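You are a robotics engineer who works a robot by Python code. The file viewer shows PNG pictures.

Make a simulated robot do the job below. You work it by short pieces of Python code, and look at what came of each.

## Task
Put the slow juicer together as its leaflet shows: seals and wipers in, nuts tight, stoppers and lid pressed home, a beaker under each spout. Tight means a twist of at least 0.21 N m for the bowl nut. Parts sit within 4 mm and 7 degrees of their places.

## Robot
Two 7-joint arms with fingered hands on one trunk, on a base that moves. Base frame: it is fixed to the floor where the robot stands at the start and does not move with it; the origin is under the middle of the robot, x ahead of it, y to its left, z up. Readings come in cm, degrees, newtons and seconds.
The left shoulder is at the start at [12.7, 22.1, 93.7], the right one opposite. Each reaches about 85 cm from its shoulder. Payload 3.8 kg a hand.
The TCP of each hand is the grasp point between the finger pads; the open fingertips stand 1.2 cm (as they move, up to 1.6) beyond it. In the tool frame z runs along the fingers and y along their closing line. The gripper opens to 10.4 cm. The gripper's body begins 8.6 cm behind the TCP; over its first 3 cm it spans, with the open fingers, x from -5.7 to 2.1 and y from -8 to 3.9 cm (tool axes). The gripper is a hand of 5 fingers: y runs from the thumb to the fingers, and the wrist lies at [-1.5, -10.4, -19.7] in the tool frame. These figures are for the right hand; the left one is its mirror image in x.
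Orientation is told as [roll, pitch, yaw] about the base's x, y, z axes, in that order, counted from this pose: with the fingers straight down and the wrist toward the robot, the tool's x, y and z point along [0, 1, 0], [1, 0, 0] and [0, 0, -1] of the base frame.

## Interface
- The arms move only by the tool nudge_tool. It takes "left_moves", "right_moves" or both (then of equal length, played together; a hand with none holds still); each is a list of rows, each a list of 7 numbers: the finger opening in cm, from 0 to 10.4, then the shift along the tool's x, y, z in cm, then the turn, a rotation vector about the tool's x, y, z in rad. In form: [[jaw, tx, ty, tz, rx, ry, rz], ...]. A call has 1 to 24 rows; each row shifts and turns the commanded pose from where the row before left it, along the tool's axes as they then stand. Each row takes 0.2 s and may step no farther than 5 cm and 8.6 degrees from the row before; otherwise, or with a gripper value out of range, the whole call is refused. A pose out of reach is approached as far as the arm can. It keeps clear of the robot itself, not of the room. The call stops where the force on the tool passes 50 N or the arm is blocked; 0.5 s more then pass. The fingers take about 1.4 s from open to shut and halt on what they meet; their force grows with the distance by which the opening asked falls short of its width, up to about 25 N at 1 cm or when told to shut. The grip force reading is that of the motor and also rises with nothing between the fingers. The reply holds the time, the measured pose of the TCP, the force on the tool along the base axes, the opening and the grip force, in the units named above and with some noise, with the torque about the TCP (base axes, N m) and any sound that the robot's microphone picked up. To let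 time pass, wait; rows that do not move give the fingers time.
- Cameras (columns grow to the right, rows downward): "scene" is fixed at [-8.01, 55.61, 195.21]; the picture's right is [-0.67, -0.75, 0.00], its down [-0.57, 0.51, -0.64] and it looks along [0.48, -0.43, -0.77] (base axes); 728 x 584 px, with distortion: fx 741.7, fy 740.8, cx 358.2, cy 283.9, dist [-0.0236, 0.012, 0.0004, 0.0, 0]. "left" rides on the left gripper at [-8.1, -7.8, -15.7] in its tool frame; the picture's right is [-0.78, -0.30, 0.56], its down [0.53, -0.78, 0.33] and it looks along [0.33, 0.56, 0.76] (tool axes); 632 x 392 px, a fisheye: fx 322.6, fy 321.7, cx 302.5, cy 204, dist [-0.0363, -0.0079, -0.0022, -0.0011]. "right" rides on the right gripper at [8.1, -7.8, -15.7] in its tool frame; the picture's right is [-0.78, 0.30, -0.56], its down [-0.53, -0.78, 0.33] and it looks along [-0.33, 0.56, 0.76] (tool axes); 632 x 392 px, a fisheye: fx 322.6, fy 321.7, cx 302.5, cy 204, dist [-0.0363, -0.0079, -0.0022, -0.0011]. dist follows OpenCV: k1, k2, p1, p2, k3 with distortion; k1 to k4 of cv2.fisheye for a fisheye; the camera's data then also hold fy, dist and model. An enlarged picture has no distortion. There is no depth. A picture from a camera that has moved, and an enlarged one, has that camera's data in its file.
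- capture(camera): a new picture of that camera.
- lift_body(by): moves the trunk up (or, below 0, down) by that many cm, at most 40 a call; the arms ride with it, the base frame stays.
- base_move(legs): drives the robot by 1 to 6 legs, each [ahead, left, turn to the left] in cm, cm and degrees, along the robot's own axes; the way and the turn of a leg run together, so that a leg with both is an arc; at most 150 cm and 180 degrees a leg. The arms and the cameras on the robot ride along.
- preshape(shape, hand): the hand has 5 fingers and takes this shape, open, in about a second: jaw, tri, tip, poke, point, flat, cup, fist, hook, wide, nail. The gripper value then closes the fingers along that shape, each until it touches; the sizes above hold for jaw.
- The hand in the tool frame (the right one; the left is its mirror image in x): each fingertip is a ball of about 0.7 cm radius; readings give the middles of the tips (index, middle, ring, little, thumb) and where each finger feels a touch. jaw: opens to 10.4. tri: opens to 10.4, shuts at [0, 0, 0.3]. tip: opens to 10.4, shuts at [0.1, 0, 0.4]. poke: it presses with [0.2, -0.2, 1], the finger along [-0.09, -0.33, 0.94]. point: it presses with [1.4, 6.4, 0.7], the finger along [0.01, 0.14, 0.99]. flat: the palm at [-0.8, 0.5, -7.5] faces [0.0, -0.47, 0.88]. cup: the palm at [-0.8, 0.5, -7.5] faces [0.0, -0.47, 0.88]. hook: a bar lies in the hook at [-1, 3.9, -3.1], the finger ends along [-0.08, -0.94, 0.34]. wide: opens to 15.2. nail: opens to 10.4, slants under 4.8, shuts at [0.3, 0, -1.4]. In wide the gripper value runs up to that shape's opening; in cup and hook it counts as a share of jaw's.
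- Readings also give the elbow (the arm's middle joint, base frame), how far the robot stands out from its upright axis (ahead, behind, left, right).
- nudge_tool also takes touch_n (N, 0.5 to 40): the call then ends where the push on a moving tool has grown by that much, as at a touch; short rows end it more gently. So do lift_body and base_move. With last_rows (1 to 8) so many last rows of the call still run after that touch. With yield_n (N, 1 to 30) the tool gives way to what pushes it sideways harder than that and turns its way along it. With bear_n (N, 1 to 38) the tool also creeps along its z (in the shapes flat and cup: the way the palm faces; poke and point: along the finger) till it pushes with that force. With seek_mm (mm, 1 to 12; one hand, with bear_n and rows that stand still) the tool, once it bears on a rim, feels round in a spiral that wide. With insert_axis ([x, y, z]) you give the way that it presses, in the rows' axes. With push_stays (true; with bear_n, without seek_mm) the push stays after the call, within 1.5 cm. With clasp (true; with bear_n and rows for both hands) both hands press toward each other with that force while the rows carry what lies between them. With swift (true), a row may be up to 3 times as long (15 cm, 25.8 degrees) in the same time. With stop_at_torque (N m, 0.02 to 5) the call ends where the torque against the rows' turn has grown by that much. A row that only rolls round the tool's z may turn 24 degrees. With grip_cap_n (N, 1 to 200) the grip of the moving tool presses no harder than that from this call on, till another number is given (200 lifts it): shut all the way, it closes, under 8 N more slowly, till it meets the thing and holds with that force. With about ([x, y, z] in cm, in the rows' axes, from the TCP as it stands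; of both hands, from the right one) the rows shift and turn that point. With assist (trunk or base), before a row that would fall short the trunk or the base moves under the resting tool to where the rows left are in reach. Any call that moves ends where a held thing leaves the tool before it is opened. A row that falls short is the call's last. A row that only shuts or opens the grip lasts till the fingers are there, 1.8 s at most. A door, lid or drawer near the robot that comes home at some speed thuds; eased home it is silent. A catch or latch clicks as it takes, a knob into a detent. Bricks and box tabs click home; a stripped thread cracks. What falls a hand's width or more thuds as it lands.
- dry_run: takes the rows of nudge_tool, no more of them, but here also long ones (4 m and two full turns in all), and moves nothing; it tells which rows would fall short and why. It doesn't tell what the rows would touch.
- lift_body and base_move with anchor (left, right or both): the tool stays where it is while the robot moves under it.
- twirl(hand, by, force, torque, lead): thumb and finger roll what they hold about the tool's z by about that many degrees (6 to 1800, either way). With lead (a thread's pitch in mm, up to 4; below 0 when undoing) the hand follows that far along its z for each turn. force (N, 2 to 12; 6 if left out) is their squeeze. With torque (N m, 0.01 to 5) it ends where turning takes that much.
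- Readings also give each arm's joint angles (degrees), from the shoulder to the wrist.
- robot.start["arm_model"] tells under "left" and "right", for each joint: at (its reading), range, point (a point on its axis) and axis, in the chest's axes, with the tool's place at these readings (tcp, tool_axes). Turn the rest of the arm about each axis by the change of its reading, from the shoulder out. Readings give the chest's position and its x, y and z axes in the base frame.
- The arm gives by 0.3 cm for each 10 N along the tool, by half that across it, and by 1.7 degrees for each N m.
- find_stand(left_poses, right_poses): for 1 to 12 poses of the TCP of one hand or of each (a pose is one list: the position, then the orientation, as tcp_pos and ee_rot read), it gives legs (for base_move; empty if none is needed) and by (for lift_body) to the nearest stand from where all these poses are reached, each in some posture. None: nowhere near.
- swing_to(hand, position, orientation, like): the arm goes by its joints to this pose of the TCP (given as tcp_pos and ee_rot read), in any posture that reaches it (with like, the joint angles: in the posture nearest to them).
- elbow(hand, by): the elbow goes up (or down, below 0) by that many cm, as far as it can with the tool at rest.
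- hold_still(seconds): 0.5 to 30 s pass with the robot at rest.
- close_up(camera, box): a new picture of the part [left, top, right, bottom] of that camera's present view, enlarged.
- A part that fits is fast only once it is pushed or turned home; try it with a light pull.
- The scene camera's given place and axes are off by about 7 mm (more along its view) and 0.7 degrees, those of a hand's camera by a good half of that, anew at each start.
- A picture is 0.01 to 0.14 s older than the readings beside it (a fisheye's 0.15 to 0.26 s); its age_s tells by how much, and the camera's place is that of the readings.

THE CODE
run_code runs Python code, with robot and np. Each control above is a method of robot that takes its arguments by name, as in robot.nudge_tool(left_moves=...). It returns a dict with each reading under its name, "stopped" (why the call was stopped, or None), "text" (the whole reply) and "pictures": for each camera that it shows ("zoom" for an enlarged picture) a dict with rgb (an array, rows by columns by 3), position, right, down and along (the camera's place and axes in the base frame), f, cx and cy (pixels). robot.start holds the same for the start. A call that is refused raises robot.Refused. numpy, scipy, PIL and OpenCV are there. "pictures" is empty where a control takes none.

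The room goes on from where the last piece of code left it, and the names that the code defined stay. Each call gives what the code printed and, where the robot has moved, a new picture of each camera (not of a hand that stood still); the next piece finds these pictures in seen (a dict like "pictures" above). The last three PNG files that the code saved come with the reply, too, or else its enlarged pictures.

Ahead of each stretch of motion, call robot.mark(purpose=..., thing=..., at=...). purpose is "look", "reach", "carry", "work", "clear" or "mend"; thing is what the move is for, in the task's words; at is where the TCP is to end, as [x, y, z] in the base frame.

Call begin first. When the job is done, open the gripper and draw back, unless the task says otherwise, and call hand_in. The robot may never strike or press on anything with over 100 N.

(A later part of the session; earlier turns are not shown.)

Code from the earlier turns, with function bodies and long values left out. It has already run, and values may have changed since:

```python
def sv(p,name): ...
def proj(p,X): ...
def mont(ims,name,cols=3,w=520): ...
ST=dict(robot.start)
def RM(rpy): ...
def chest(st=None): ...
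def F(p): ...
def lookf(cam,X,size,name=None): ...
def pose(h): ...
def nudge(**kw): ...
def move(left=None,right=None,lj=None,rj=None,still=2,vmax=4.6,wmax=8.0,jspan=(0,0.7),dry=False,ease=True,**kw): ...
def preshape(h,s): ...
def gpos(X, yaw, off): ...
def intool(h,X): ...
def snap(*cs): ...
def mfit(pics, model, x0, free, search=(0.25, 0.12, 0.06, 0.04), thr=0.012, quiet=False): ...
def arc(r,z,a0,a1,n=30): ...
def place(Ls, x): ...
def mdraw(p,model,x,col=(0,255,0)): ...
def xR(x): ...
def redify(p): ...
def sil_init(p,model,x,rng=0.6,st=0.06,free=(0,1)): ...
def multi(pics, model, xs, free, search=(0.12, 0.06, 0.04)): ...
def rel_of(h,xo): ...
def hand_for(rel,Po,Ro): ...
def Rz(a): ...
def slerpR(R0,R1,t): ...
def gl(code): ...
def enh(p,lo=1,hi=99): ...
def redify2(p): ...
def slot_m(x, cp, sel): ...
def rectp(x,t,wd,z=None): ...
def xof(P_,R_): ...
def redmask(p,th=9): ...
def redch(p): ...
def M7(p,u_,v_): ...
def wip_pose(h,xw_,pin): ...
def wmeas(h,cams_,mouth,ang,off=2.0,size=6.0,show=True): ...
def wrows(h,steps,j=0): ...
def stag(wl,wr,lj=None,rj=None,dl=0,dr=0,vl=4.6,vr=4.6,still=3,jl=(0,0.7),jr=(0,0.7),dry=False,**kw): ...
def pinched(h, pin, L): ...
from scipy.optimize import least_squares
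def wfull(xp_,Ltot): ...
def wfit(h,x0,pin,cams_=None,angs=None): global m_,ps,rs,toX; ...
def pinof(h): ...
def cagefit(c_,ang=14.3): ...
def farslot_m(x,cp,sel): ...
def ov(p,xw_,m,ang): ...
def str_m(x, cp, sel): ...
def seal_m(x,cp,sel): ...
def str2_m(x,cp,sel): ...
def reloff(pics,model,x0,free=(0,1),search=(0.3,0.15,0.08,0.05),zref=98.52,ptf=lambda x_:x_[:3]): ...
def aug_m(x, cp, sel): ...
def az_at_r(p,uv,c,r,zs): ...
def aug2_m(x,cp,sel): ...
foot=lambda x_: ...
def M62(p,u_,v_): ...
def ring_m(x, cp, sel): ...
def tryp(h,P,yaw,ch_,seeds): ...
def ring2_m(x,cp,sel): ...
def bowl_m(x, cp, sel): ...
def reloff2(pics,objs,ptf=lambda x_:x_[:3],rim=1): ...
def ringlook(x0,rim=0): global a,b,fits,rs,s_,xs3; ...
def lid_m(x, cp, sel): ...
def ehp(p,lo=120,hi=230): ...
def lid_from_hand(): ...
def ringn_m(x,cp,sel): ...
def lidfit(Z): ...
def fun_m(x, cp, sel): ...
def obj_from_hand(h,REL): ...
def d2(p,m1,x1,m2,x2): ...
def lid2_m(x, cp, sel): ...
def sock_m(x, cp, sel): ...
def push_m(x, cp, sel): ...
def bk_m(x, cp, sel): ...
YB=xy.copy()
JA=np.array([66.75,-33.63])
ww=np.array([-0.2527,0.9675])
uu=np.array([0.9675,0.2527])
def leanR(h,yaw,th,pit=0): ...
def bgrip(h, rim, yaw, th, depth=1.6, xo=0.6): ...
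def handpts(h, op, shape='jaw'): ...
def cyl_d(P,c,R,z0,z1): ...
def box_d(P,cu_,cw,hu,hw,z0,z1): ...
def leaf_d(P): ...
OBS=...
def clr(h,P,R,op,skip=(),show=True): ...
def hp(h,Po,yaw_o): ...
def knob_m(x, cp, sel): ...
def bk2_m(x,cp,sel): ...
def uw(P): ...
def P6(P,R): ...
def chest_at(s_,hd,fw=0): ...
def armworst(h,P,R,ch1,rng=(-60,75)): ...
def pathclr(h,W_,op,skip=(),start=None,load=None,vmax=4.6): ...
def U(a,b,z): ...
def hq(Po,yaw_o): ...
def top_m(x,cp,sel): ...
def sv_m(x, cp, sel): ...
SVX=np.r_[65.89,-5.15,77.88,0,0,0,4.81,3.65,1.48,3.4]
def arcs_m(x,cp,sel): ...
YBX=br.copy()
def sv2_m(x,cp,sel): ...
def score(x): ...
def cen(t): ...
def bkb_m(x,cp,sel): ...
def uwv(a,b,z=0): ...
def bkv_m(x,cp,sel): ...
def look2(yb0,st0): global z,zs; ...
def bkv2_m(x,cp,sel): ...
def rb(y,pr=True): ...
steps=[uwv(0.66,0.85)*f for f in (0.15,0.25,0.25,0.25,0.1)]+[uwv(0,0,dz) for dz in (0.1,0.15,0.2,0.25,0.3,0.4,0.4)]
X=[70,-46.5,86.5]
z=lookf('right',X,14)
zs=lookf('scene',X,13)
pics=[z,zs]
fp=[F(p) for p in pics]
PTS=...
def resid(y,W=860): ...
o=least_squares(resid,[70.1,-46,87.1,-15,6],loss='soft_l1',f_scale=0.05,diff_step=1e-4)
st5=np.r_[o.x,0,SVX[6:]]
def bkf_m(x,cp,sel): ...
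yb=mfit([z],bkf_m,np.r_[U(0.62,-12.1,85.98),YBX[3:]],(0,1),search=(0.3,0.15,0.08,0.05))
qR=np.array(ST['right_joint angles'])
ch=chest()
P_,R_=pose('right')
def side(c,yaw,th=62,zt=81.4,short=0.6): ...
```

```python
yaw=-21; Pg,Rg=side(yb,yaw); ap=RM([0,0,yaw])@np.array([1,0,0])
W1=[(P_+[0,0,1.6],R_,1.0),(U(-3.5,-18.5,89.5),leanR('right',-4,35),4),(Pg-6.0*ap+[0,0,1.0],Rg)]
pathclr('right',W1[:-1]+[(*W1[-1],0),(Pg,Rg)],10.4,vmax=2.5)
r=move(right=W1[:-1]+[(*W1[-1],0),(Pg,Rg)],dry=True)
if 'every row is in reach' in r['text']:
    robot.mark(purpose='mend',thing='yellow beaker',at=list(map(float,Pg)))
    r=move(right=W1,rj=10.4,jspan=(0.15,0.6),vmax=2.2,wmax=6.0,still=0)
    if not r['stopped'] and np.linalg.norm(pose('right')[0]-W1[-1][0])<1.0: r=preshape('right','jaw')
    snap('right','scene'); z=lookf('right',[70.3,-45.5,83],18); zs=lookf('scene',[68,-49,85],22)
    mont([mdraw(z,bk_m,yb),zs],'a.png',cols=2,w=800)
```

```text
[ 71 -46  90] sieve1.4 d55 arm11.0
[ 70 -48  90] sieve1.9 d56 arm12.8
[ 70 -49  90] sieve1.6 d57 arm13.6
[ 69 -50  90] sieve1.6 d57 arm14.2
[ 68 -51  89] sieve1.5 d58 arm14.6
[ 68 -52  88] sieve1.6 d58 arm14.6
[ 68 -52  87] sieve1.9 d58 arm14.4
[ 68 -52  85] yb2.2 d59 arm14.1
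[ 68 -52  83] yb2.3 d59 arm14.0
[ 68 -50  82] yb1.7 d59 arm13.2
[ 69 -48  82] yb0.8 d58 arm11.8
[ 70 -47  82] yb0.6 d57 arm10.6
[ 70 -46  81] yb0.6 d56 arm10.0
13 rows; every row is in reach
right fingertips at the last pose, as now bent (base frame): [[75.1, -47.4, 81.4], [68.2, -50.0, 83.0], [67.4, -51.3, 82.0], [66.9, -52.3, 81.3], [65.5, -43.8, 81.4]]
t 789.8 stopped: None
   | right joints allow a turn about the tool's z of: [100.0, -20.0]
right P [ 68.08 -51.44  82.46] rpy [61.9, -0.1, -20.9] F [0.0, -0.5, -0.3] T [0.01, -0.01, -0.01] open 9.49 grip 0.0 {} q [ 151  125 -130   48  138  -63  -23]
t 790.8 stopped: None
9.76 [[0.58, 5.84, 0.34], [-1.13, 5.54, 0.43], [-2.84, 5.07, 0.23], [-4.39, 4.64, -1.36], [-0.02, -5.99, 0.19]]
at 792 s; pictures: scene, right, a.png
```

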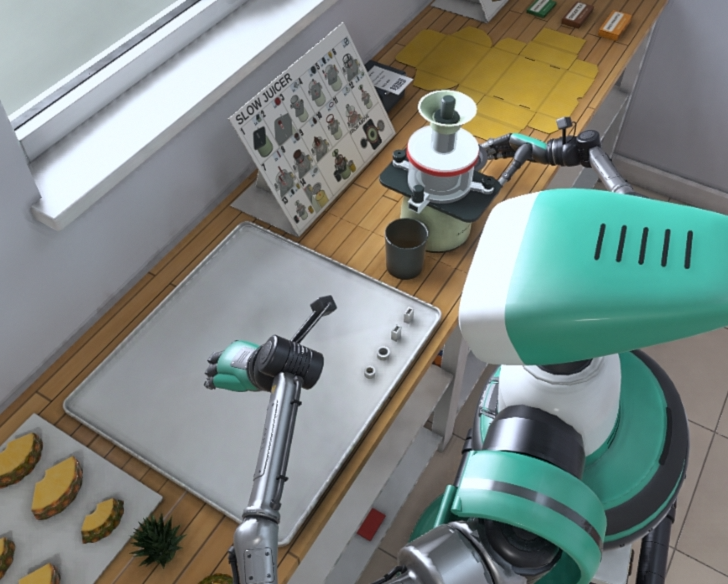

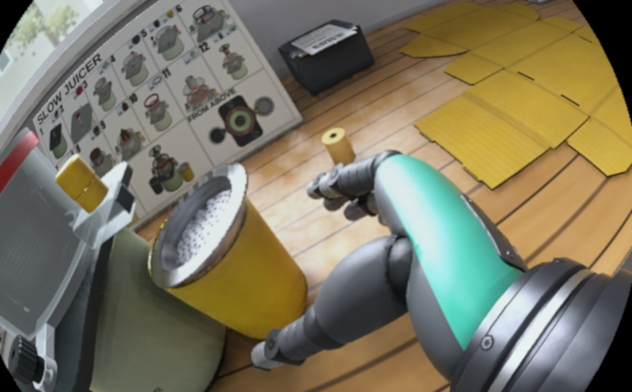

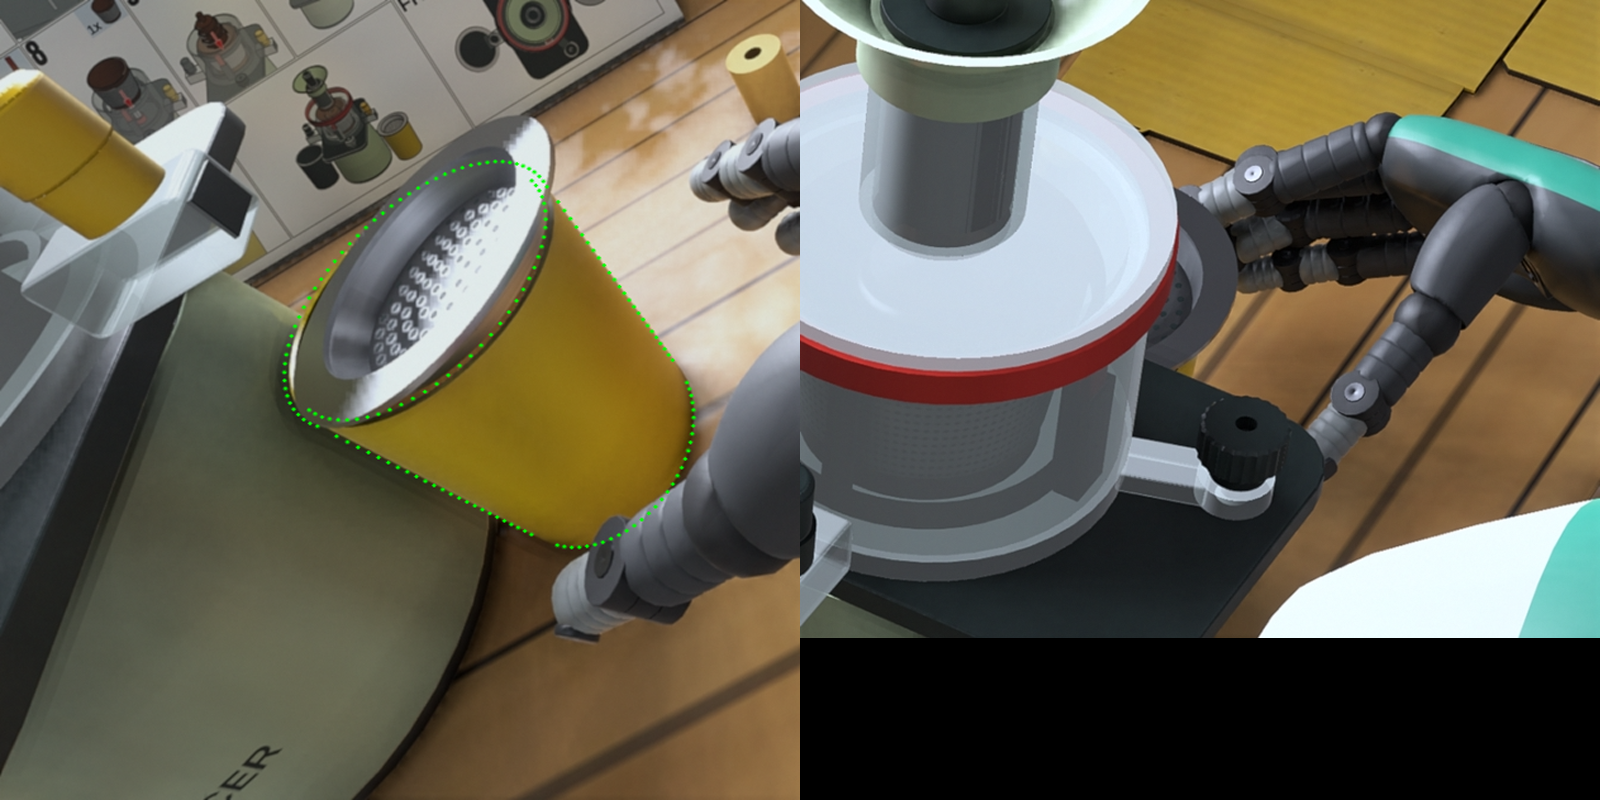

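```python
yb2=mfit([z],bkb_m,yb,(0,1),search=(0.3,0.15,0.08,0.05)); print(uw(yb2))
Pg,Rg=side((yb2[:2]+yb[:2])/2,yaw)
r=move(right=[(Pg-3*ap,Rg,2),(Pg,Rg)],vmax=1.2,still=1,touch_n=2.5); print(ST['right_fingertips'])
if not r['stopped']:
    r=nudge(right_moves=[[7.2,0,0,0,0,0,0]]*3,grip_cap_n=6); print(ST['right_fingertips'])
snap('right','scene'); z=lookf('right',[70.3,-45.5,83],16); zs=lookf('scene',[68,-48,85],16)
yb3=mfit([z],bkb_m,yb2,(0,1),search=(0.3,0.15,0.08,0.05)); print(uw(yb3),intool('right',np.r_[yb3[:2],81.4]))
mont([mdraw(z,bk_m,yb3),zs],'a.png',cols=2,w=800)
```

```text
fit [ 70.43 -45.24  85.98   0.     0.     0.     4.43   4.19  10.1    3.85] inl 0.72 75
[  0.63 -12.16]
t 796.7 stopped: None
   | right joints allow a turn about the tool's z of: [110.0, -30.0]
right P [ 70.23 -45.84  81.59] rpy [61.8, -0.2, -21.4] F [-0.7, 0.2, -0.4] T [0.0, 0.01, -0.02] open 9.89 grip 0.0 {} q [ 149  130 -132   62  135  -52  -17]
[[0.58, 5.84, 0.34], [-1.04, 5.86, 0.43], [-2.74, 5.93, 0.08], [-4.32, 5.76, -1.85], [-0.02, -5.99, 0.19]]
t 798.2 stopped: None
   | left_mean force: [-0.1, -0.03, 0.16]
   | right_mean force: [-0.04, -0.06, 0.14]
   | right_touch: [[0.64, 4.29, -0.13], [-1.0, 4.3, 0.5], [-2.61, 3.74, 0.2], -, [0.08, -3.85, 0.26]]
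   | right joints allow a turn about the tool's z of: [110.0, -30.0]
right P [ 70.23 -45.84  81.57] rpy [61.8, -0.2, -21.4] F [0.5, 0.0, -0.1] T [0.02, 0.05, 0.0] open 7.54 grip 6.3 {'right_touch': [[0.64, 4.29, -0.13], [-1.0, 4.3, 0.5], [-2.61, 3.74, 0.2], None, [0.08, -3.85, 0.26]]} q [ 149  130 -132   62  135  -52  -17]
[[0.54, 4.78, 0.44], [-1.08, 4.69, 0.41], [-2.64, 4.2, 0.04], [-4.2, 3.95, -1.23], [0.02, -4.44, 0.3]]
  fit [ 70.59 -45.3   85.98   0.     0.     0.     4.43   4.19  10.1    3.85] inl 0.82 44
[  0.77 -12.26] [0.15 0.14 0.64]
at 799 s; pictures: scene, right, a.png
```

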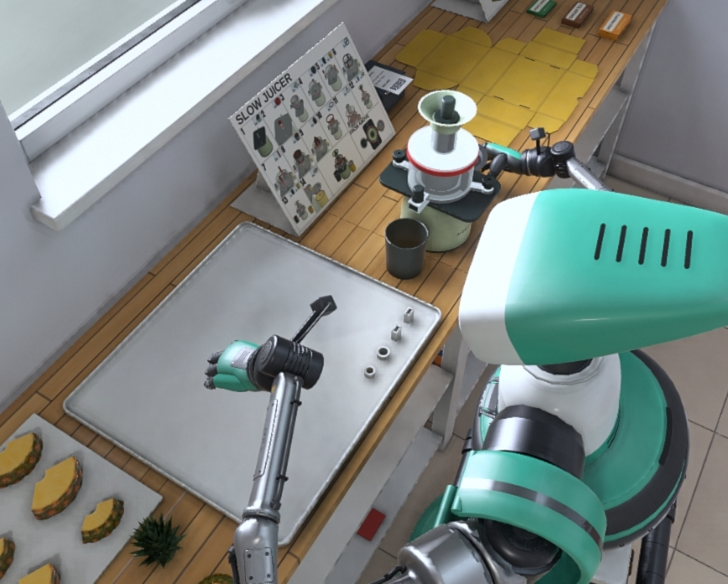

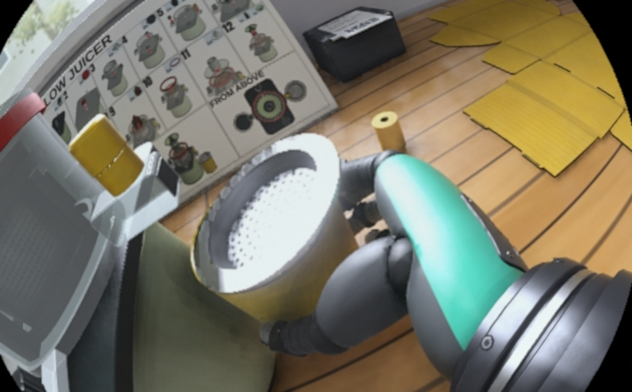

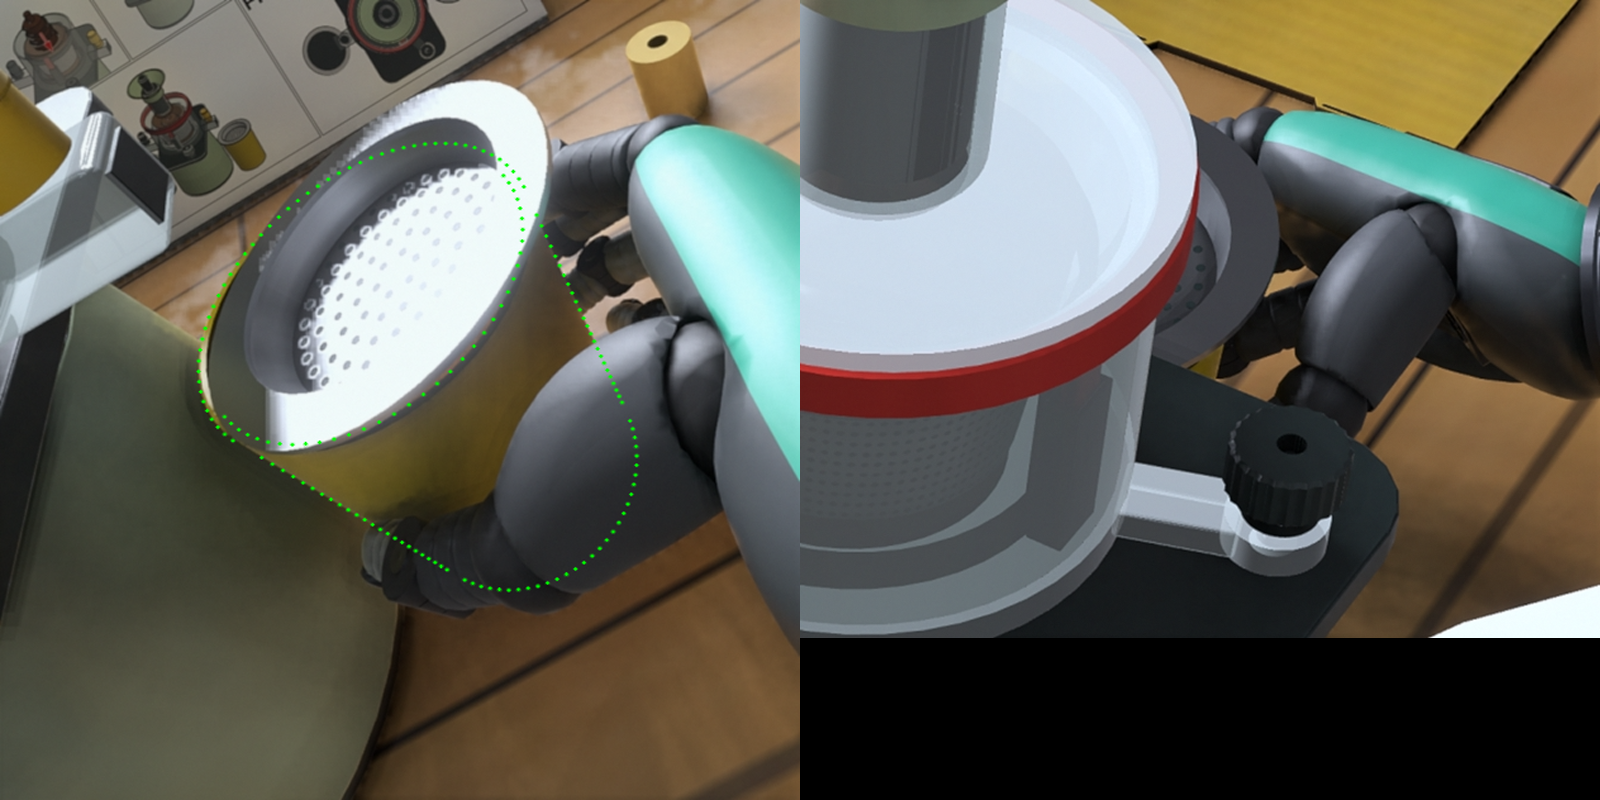

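```python
D=uwv(-0.87,-0.96)
robot.mark(purpose='mend',thing='yellow beaker',at=list(map(float,pose('right')[0]+D)))
steps=[[0,0,0.2],0.25*D+[0,0,0.05],0.35*D,0.3*D,0.1*D+[0,0,-0.1],[0,0,-0.1],[0,0,-0.1]]
r=nudge(right_moves=wrows('right',steps,7.2)+[[7.2,0,0,0,0,0,0]]*3,touch_n=3)
snap('right','scene'); z=lookf('right',[70,-46.3,83],16); zs=lookf('scene',[68,-48,85],16); zk=lookf('right',np.r_[JA-9.2*ww,93.5],6)
yb4=mfit([z],bkb_m,np.r_[yb3[:3]+D,yb3[3:]],(0,1),search=(0.3,0.15,0.08,0.05)); print(uw(yb4),intool('right',np.r_[yb4[:2],81.4]))
mont([mdraw(z,bk_m,yb4),mdraw(zs,bk_m,yb4),mdraw(zk,knob_m,np.r_[JA-9.2*ww-0.15*uu,95.45,0,0,0,1.05,2.8])],'a.png',cols=3,w=640)
```

```text
t 801.5 stopped: None
   | left_mean force: [-0.12, 0.09, -0.08]
   | right_mean force: [-0.05, -0.14, 0.1]
   | right_touch: [[0.6, 4.2, -0.07], [-1.05, 4.21, 0.47], [-2.61, 3.77, 0.13], -, [0.15, -3.93, 0.27]]
   | right joints allow a turn about the tool's z of: [110.0, -20.0]
right P [ 69.66 -46.96  81.54] rpy [62.0, 0.2, -21.3] F [0.7, -0.1, 0.7] T [-0.04, -0.03, 0.02] open 7.63 grip 6.7 {'right_touch': [[0.6, 4.2, -0.07], [-1.05, 4.21, 0.47], [-2.61, 3.77, 0.13], None, [0.15, -3.93, 0.27]]} q [ 150  130 -131   60  136  -54  -18]
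  fit [ 70.08 -46.4   85.98   0.     0.     0.     4.43   4.19  10.1    3.85] inl 0.64 42
[ -0.  -13.2] [0.19 0.19 0.66]
at 802 s; pictures: scene, right, a.png
```

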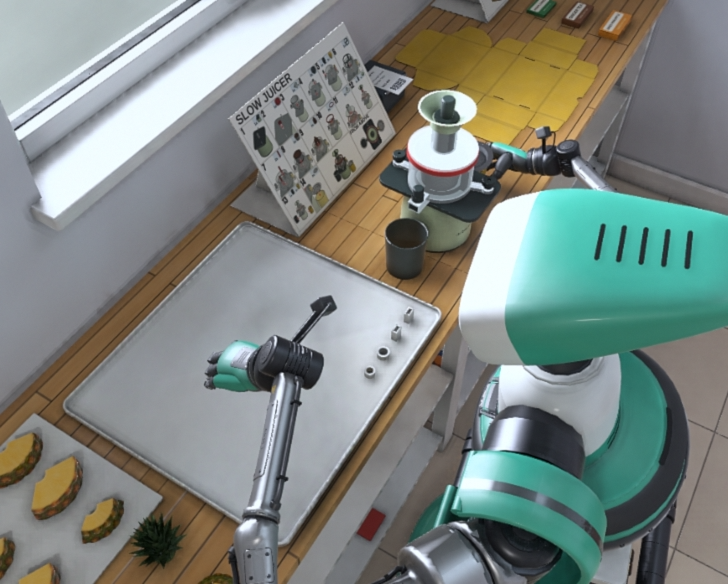

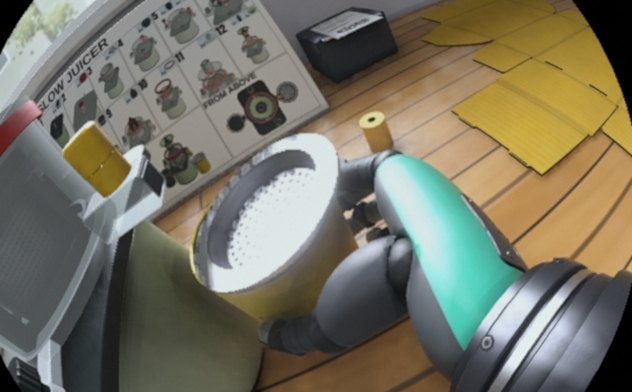

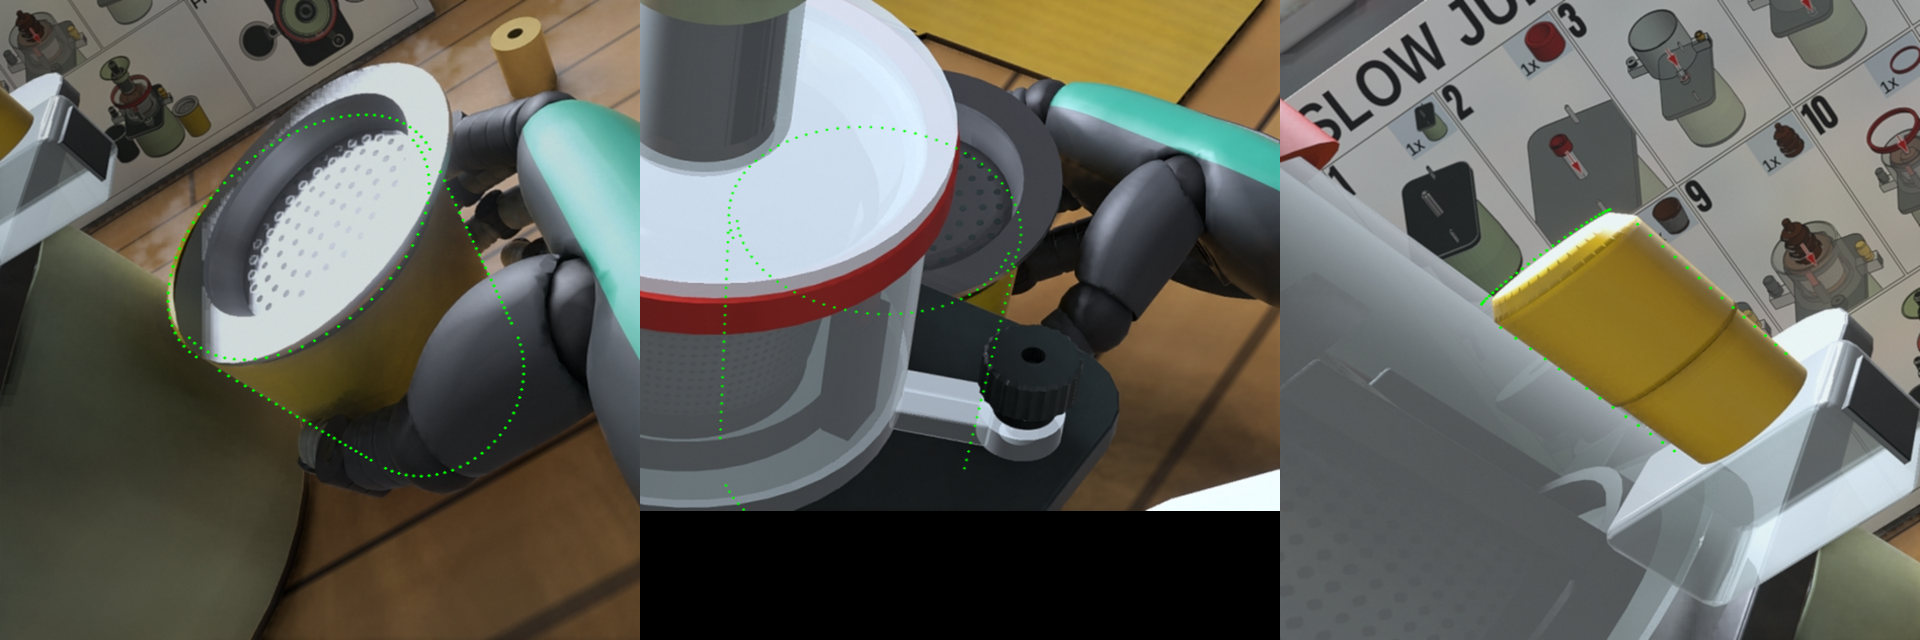

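```python
P_,R_=pose('right'); YB[:2]=yb4[:2]
st6=st5.copy(); st6[:2]+=yb4[:2]-yb[:2]
OBS['sieve']=lambda P:cyl_d((P-st6[:3])@xR(st6),[0,0],4.81,-0.3,0)
Rs=leanR('right',14,12); Ps=gpos(st6[:3],Rs,[0,-0.08,-0.6]); print(Ps); clr('right',Ps,Rs,10.4,skip=('yb','sieve'))
W1=[(P_-5.5*ap+[0,0,1.0],R_,2.0),(U(-3.8,-19.3,90),leanR('right',-4,35),3),(Ps+[0,0,3.9],Rs)]
pathclr('right',W1,10.4,vmax=2.2)
r=move(right=W1[:-1]+[(*W1[-1],0),(Ps,Rs)],dry=True)
if 'every row is in reach' in r['text']:
    r=nudge(right_moves=[[10.4,0,0,0,0,0,0]])
    robot.mark(purpose='mend',thing='sieve',at=list(map(float,Ps)))
    r=move(right=W1,vmax=2.2,wmax=6.0,still=0)
    if not r['stopped'] and np.linalg.norm(pose('right')[0]-W1[-1][0])<1.0: r=preshape('right','tip')
    snap('right','scene'); z=lookf('right',[70,-46.6,86],14); zs=lookf('scene',[70,-46.6,86.5],13)
    s_=mfit([z],sv_m,st6,(0,1),search=(0.4,0.2,0.1,0.05)); s2_=mfit([z],sv_m,s_,(0,1,3,4),search=(0.2,0.1,0.05))
    yb5=mfit([z],bkf_m,yb4,(0,1),search=(0.3,0.15,0.08,0.05)); print('beaker',uw(yb5),'sieve',uw(s2_))
    mont([d2(z,sv_m,s2_,bk_m,yb5),d2(zs,sv_m,s2_,bk_m,yb5)],'a.png',cols=2,w=800)
```

```text
[ 70.02 -46.99  86.38]
   clear {'spouts': 3.2, 'stopY': 3.5, 'bowl': 4.1, 'funnel': 4.4}
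[ 69 -48  82] yb0.7 d57 arm11.7
[ 69 -50  82] yb1.4 d58 arm13.0
[ 68 -52  83] yb2.4 d59 arm14.1
[ 68 -52  85] yb2.7 d59 arm14.5
[ 68 -53  86] sieve1.8 d59 arm14.8
[ 68 -53  88] sieve1.6 d59 arm15.3
[ 68 -53  89] sieve1.7 d58 arm15.4
[ 68 -52  90] sieve1.9 d57 arm15.1
[ 69 -50  90] sieve1.7 d56 arm14.3
[ 69 -49  90] sieve1.9 d55 arm13.4
[ 70 -48  90] sieve2.2 d54 arm12.1
[ 70 -47  90] sieve2.1 d53 arm11.3
13 rows; every row is in reach
right fingertips at the last pose, as now bent (base frame): [[74.5, -45.2, 86.1], [74.8, -46.9, 85.8], [74.8, -48.6, 85.8], [75.2, -50.3, 86.7], [65.6, -48.1, 86.1]]
t 809.6 stopped: None
   | left_mean force: [-0.05, 0.07, 0.02]
   | right_mean force: [0.06, -0.02, 0.12]
   | right joints allow a turn about the tool's z of: [110.0, -20.0]
right P [ 69.66 -46.95  81.51] rpy [62.0, 0.3, -21.3] F [-0.2, 0.5, -1.1] T [0.02, 0.03, 0.03] open 9.6 grip 0.1 {} q [ 150  129 -131   60  136  -54  -18]
t 813.0 stopped: None
   | right joints allow a turn about the tool's z of: [160.0, -40.0]
right P [ 69.96 -47.13  90.2 ] rpy [12.0, -0.1, 14.2] F [0.9, 0.4, 1.0] T [-0.01, 0.0, -0.02] open 9.6 grip 0.1 {} q [ 122  114 -106   74  107  -64  -27]
t 814.0 stopped: None
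9.34 [[-0.06, 5.86, 0.21], [-0.89, -0.29, -4.2], [-2.5, -0.67, -5.1], [-3.59, -0.75, -5.54], [-0.06, -5.98, 0.1]]
  fit [ 69.9  -47.28  86.97 -10.6    1.4    0.     4.81   3.65   1.48   3.4 ] inl 0.88 104
  fit [ 69.9  -47.28  86.97 -10.32   1.7    0.     4.81   3.65   1.48   3.4 ] inl 0.81 106
  fit [ 70.   -46.57  85.98   0.     0.     0.     4.43   4.19  10.1    3.85] inl 0.78 50
beaker [ -0.13 -13.34] sieve [ -0.4 -14. ]
at 815 s; pictures: scene, right, a.png
```

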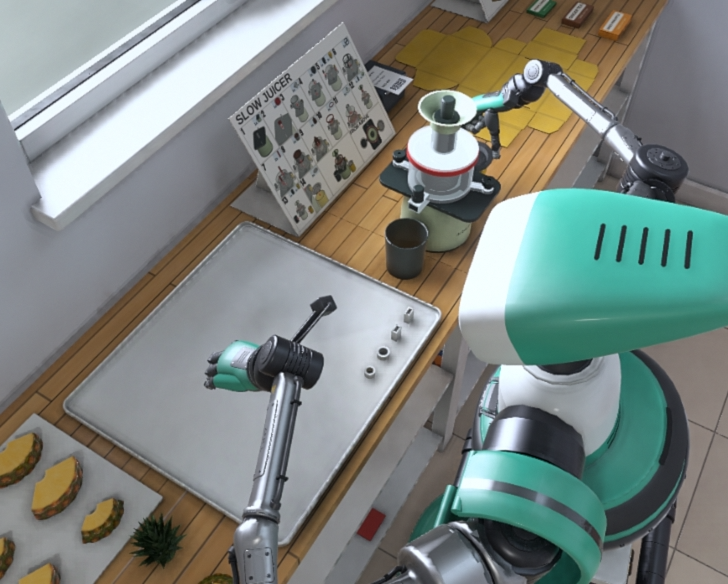

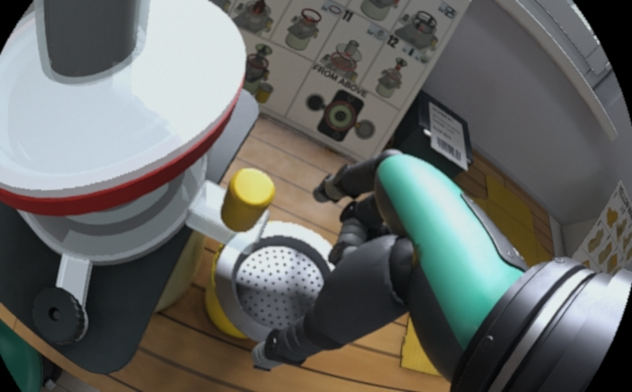

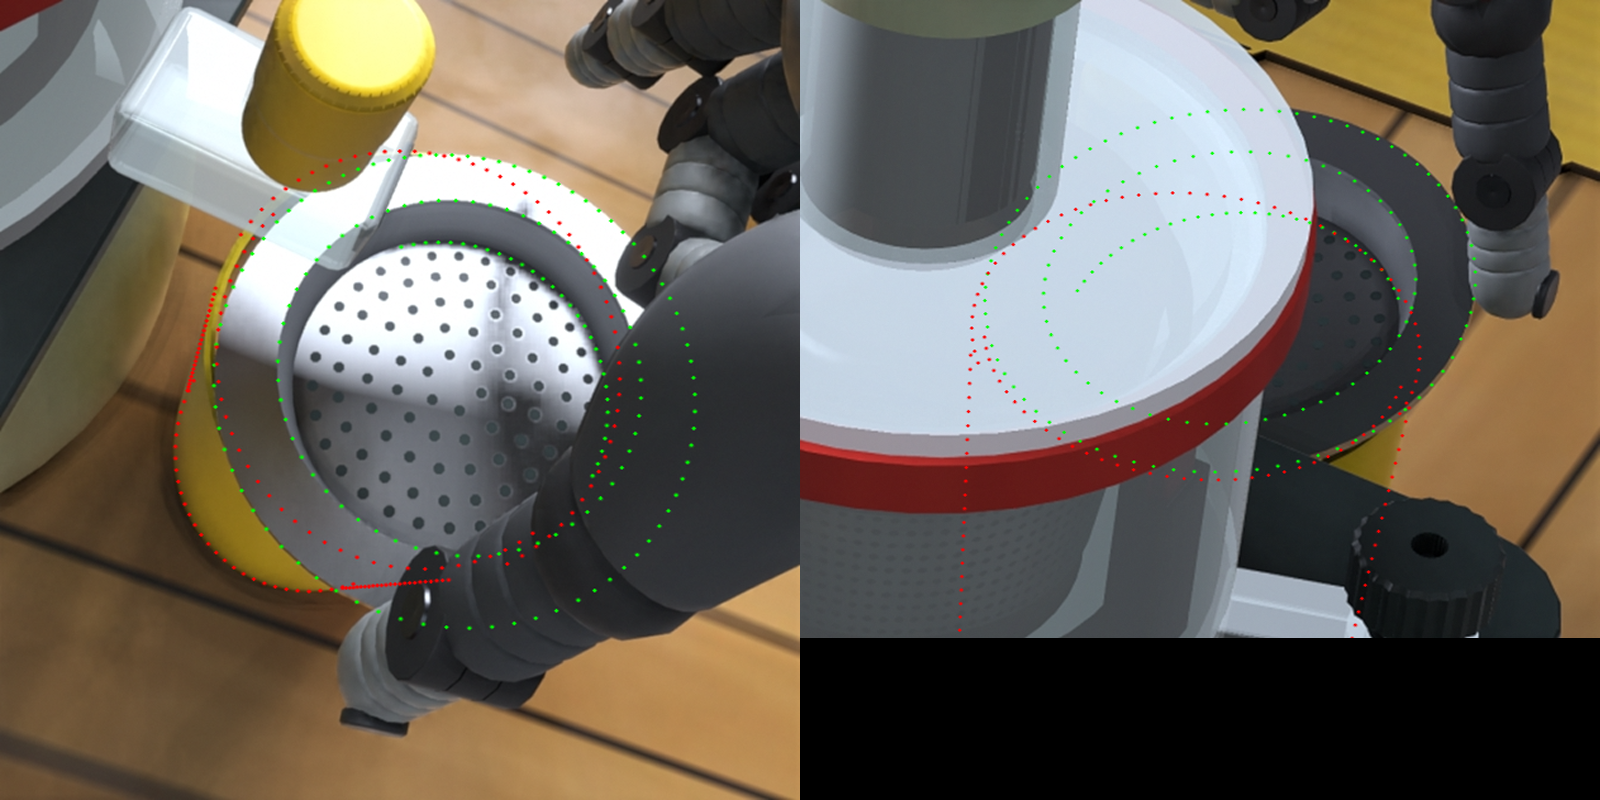

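```python
P_,R_=pose('right')
Rs=R_; Pt=gpos(np.r_[s2_[:2],86.97],Rs,[-0.03,-0.12,-0.42]); d=Pt-P_; print(Pt,d)
r=nudge(right_moves=wrows('right',[[d[0],d[1],-0.8],[0,0,-0.8],[0,0,-0.6],[0,0,-0.45],[0,0,-0.4],[0,0,-0.3],[0,0,d[2]+3.35]],10.4)+[[10.4,0,0,0,0,0,0]]*2,touch_n=2)
snap('right'); z=lookf('right',[70,-46.6,86],14)
s3_=mfit([z],sv_m,s2_,(0,1,3,4),search=(0.3,0.15,0.08,0.05)); yb6=mfit([z],bkf_m,yb5,(0,1),search=(0.3,0.15,0.08,0.05)); print('beaker',uw(yb6),'sieve',uw(s3_),intool('right',s3_),ST['right_fingertips'])
sv(d2(z,sv_m,s3_,bk_m,yb6),'a.png')
```

```text
[ 69.99 -47.14  86.57] [ 0.01 -0.02 -3.6 ]
t 819.0 stopped: None
   | left_mean force: [-0.38, 0.01, 0.04]
   | right_mean force: [0.38, 0.17, 0.27]
   | right joints allow a turn about the tool's z of: [160.0, -40.0]
right P [ 70.13 -47.04  86.69] rpy [12.1, -0.1, 14.1] F [0.1, -0.1, 0.2] T [-0.04, -0.03, -0.03] open 9.33 grip 0.1 {} q [ 123  113 -112   73  110  -59  -30]
  fit [ 69.89 -47.19  86.97 -10.54   1.76   0.     4.81   3.65   1.48   3.4 ] inl 0.82 99
  fit [ 69.98 -46.49  85.98   0.     0.     0.     4.43   4.19  10.1    3.85] inl 0.78 49
beaker [ -0.13 -13.25] sieve [ -0.39 -13.92] [-0.03 -0.27 -0.29] [[0.0, 5.9, 0.22], [-0.84, -0.41, -4.7], [-2.46, -0.61, -5.66], [-3.67, -0.81, -6.21], [-0.06, -5.98, 0.1]]
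at 819 s; pictures: scene, right, a.png
```

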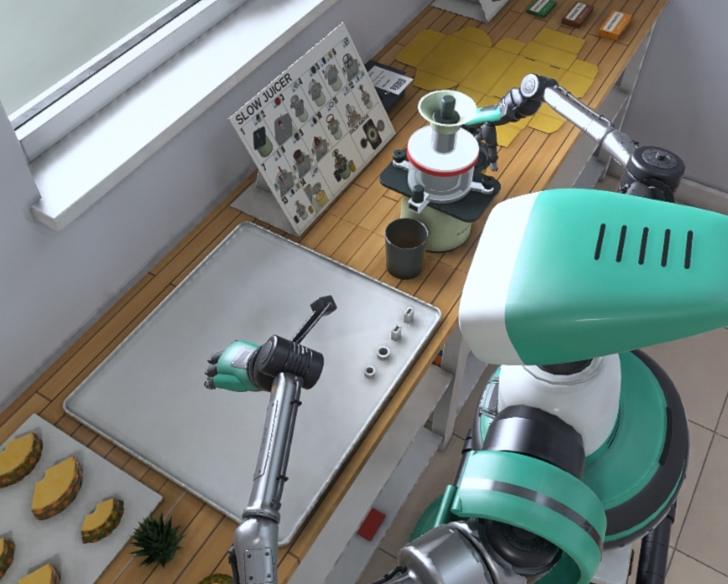

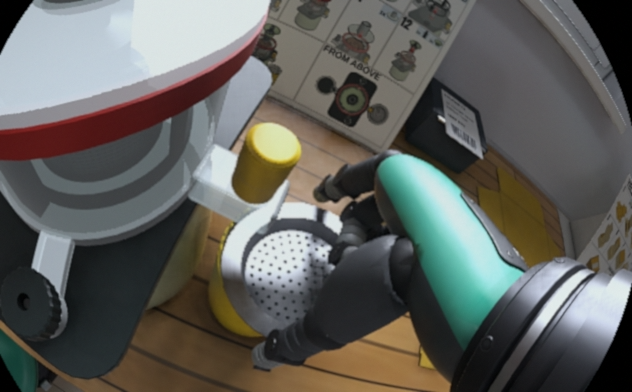

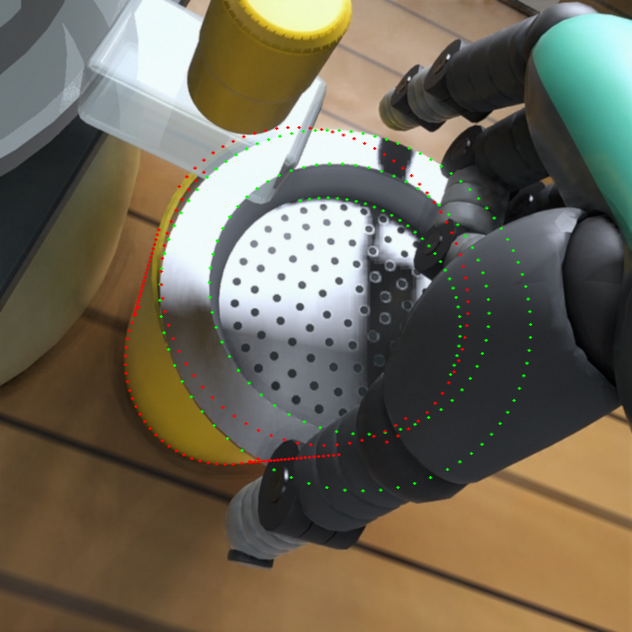

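```python
r=nudge(right_moves=[[10.4,0,0,0.12,0,0,0]]+[[8.7,0,0,0,0,0,0]]*2,grip_cap_n=4); print(ST['right_fingertips'])
snap('right'); z=lookf('right',[70,-46.6,86],14)
s4_=mfit([z],sv_m,s3_,(0,1,3,4),search=(0.4,0.2,0.1,0.05)); yb7=mfit([z],bkf_m,yb6,(0,1),search=(0.3,0.15,0.08,0.05)); print('beaker',uw(yb7),'sieve',uw(s4_),intool('right',s4_))
sv(d2(z,sv_m,s4_,bk_m,yb7),'a.png')
t_=ST.get('right_touch'); D=np.r_[yb7[:2]-s4_[:2],0]; print(D)
if t_ and t_[0] and t_[4] and np.linalg.norm(D)<1.1:
    steps=[[0,0,0.25],0.3*D+[0,0,0.08],0.45*D,0.25*D+[0,0,-0.15],[0,0,-0.25],[0,0,-0.25],[0,0,-0.2],[0,0,-0.12]]
    r=nudge(right_moves=wrows('right',steps,8.7)+[[8.7,0,0,0,0,0,0]]*2,touch_n=2)
    snap('right','scene'); z=lookf('right',[70,-46.6,86],14); zs=lookf('scene',[70,-46.6,86.5],13)
    mont([z,zs],'b.png',cols=2,w=800)
```

```text
t 822.7 stopped: None
   | left_mean force: [0.01, 0.15, 0.06]
   | right_mean force: [-0.32, -0.23, 2.04]
   | right_touch: [[0.02, 4.79, 0.08], -, -, -, [0.18, -4.68, -0.61]]
   | right joints allow a turn about the tool's z of: [160.0, -40.0]
right P [ 69.93 -46.99  86.7 ] rpy [12.1, -0.2, 14.2] F [0.2, -0.2, 2.1] T [-0.02, -0.03, 0.03] open 9.52 grip 3.8 {'right_touch': [[0.02, 4.79, 0.08], None, None, None, [0.18, -4.68, -0.61]]} q [ 123  114 -112   73  110  -59  -30]
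[[0.06, 5.32, 0.37], [-0.89, -0.4, -5.36], [-2.54, -0.61, -6.1], [-3.71, -0.74, -6.66], [0.0, -5.49, 0.31]]
  fit [ 70.02 -47.13  86.97  -9.89   2.12   0.     4.81   3.65   1.48   3.4 ] inl 0.68 104
  fit [ 70.13 -46.42  85.98   0.     0.     0.     4.43   4.19  10.1    3.85] inl 0.82 50
beaker [  0.04 -13.23] sieve [ -0.25 -13.89] [-0.1   0.05 -0.3 ]
[0.11 0.71 0.  ]
t 825.2 stopped: stopped in row 6 (right hand): the force on the tool changed by as much as was asked; the commanded pose now lies on the row's line, as far along as the tool got
   | right_touch: [[-0.05, 4.84, 0.29], -, -, -, [0.12, -4.74, -0.49]]
   | right joints allow a turn about the tool's z of: [160.0, -40.0]
   | stopped in row 6 (right hand): the force on the tool changed by as much as was asked; the commanded pose now lies on the row's line, as far along as the tool got
right P [ 70.11 -46.28  86.69] rpy [12.1, -0.2, 14.1] F [-0.1, -0.5, 1.4] T [0.05, -0.04, -0.02] open 9.51 grip 3.6 {'right_touch': [[-0.05, 4.84, 0.29], None, None, None, [0.12, -4.74, -0.49]]} q [ 122  114 -112   74  110  -59  -29]
at 826 s; pictures: scene, right, a.png, b.png
```

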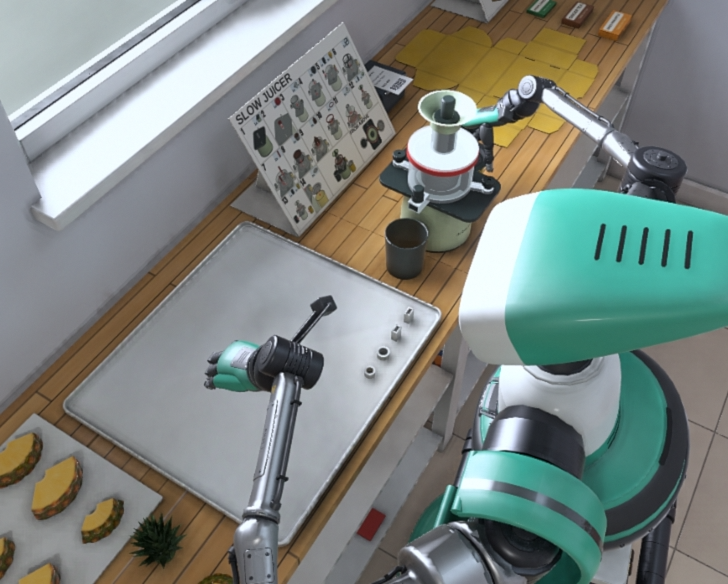

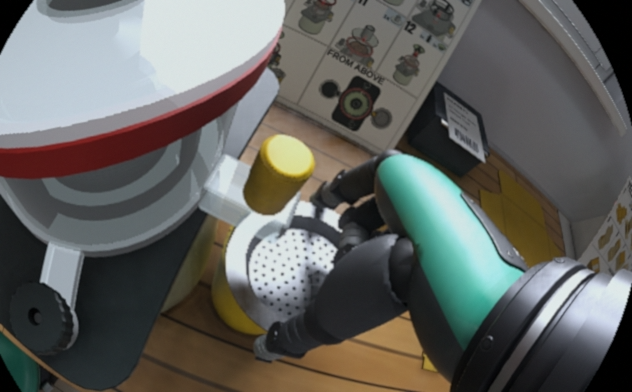

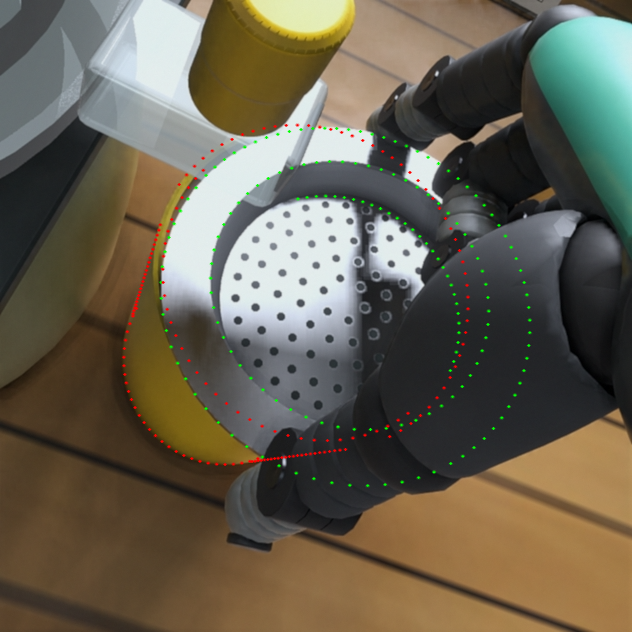

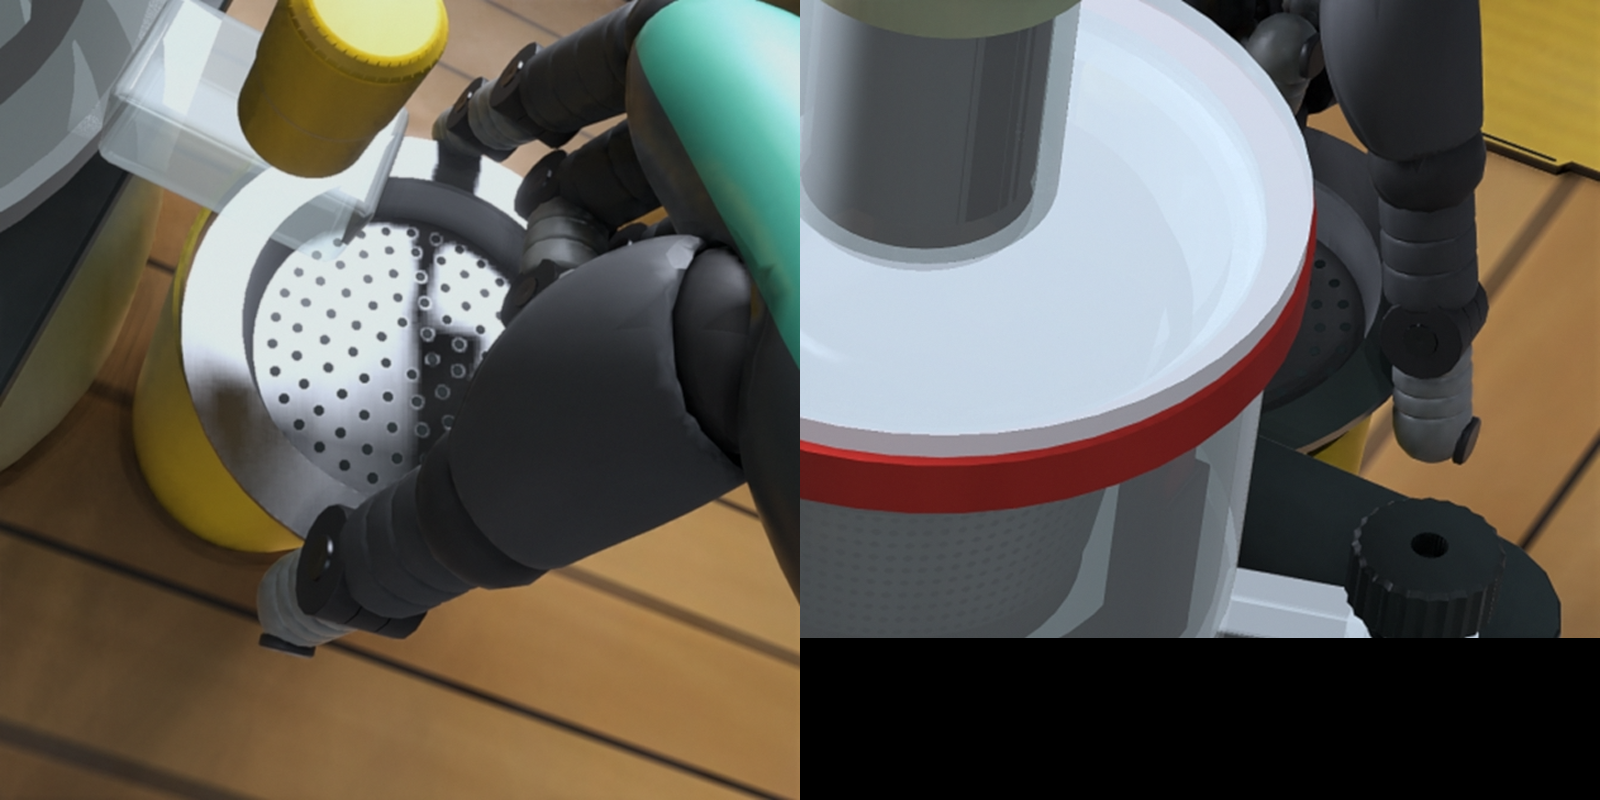

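```python
x0=s4_.copy(); x0[:2]+=D[:2]; x0[2]=86.85
s5_=mfit([z],sv_m,x0,(0,1,3,4),search=(0.4,0.2,0.1,0.05))
def bkbot_m(x,cp,sel): return place([arc(x[9],-x[8],110,200,36)],x),0
def bkrim_m(x,cp,sel): return place([arc(x[6],0,88,118,20)],x),0
for t in (0,0.35,0.7):
    y0=yb7.copy(); y0[:2]+=t*ww; b1=mfit([z],bkbot_m,y0,(0,1),search=(0.3,0.15,0.08,0.05)); print('foot',uw(b1))
print('sieve',uw(s5_))
zz=lookf('right',U(-1,-9,86),4.5)
mont([d2(z,sv_m,s5_,bk_m,b1),d2(zz,sv_m,s5_,bk_m,b1),d2(zs,sv_m,s5_,bk_m,b1)],'a.png',cols=3,w=640)
```

```text
fit [ 70.25 -46.51  86.85  -8.95   3.35   0.     4.81   3.65   1.48   3.4 ] inl 0.72 97
  fit [ 70.1  -46.32  85.98   0.     0.     0.     4.43   4.19  10.1    3.85] inl 0.39 18
foot [  0.03 -13.12]
  fit [ 70.   -46.04  85.98   0.     0.     0.     4.43   4.19  10.1    3.85] inl 0.58 31
foot [  0.   -12.83]
  fit [ 69.9  -45.63  85.98   0.     0.     0.     4.43   4.19  10.1    3.85] inl 0.82 34
foot [  0.01 -12.41]
sieve [  0.13 -13.34]
at 828 s; pictures: a.png
```

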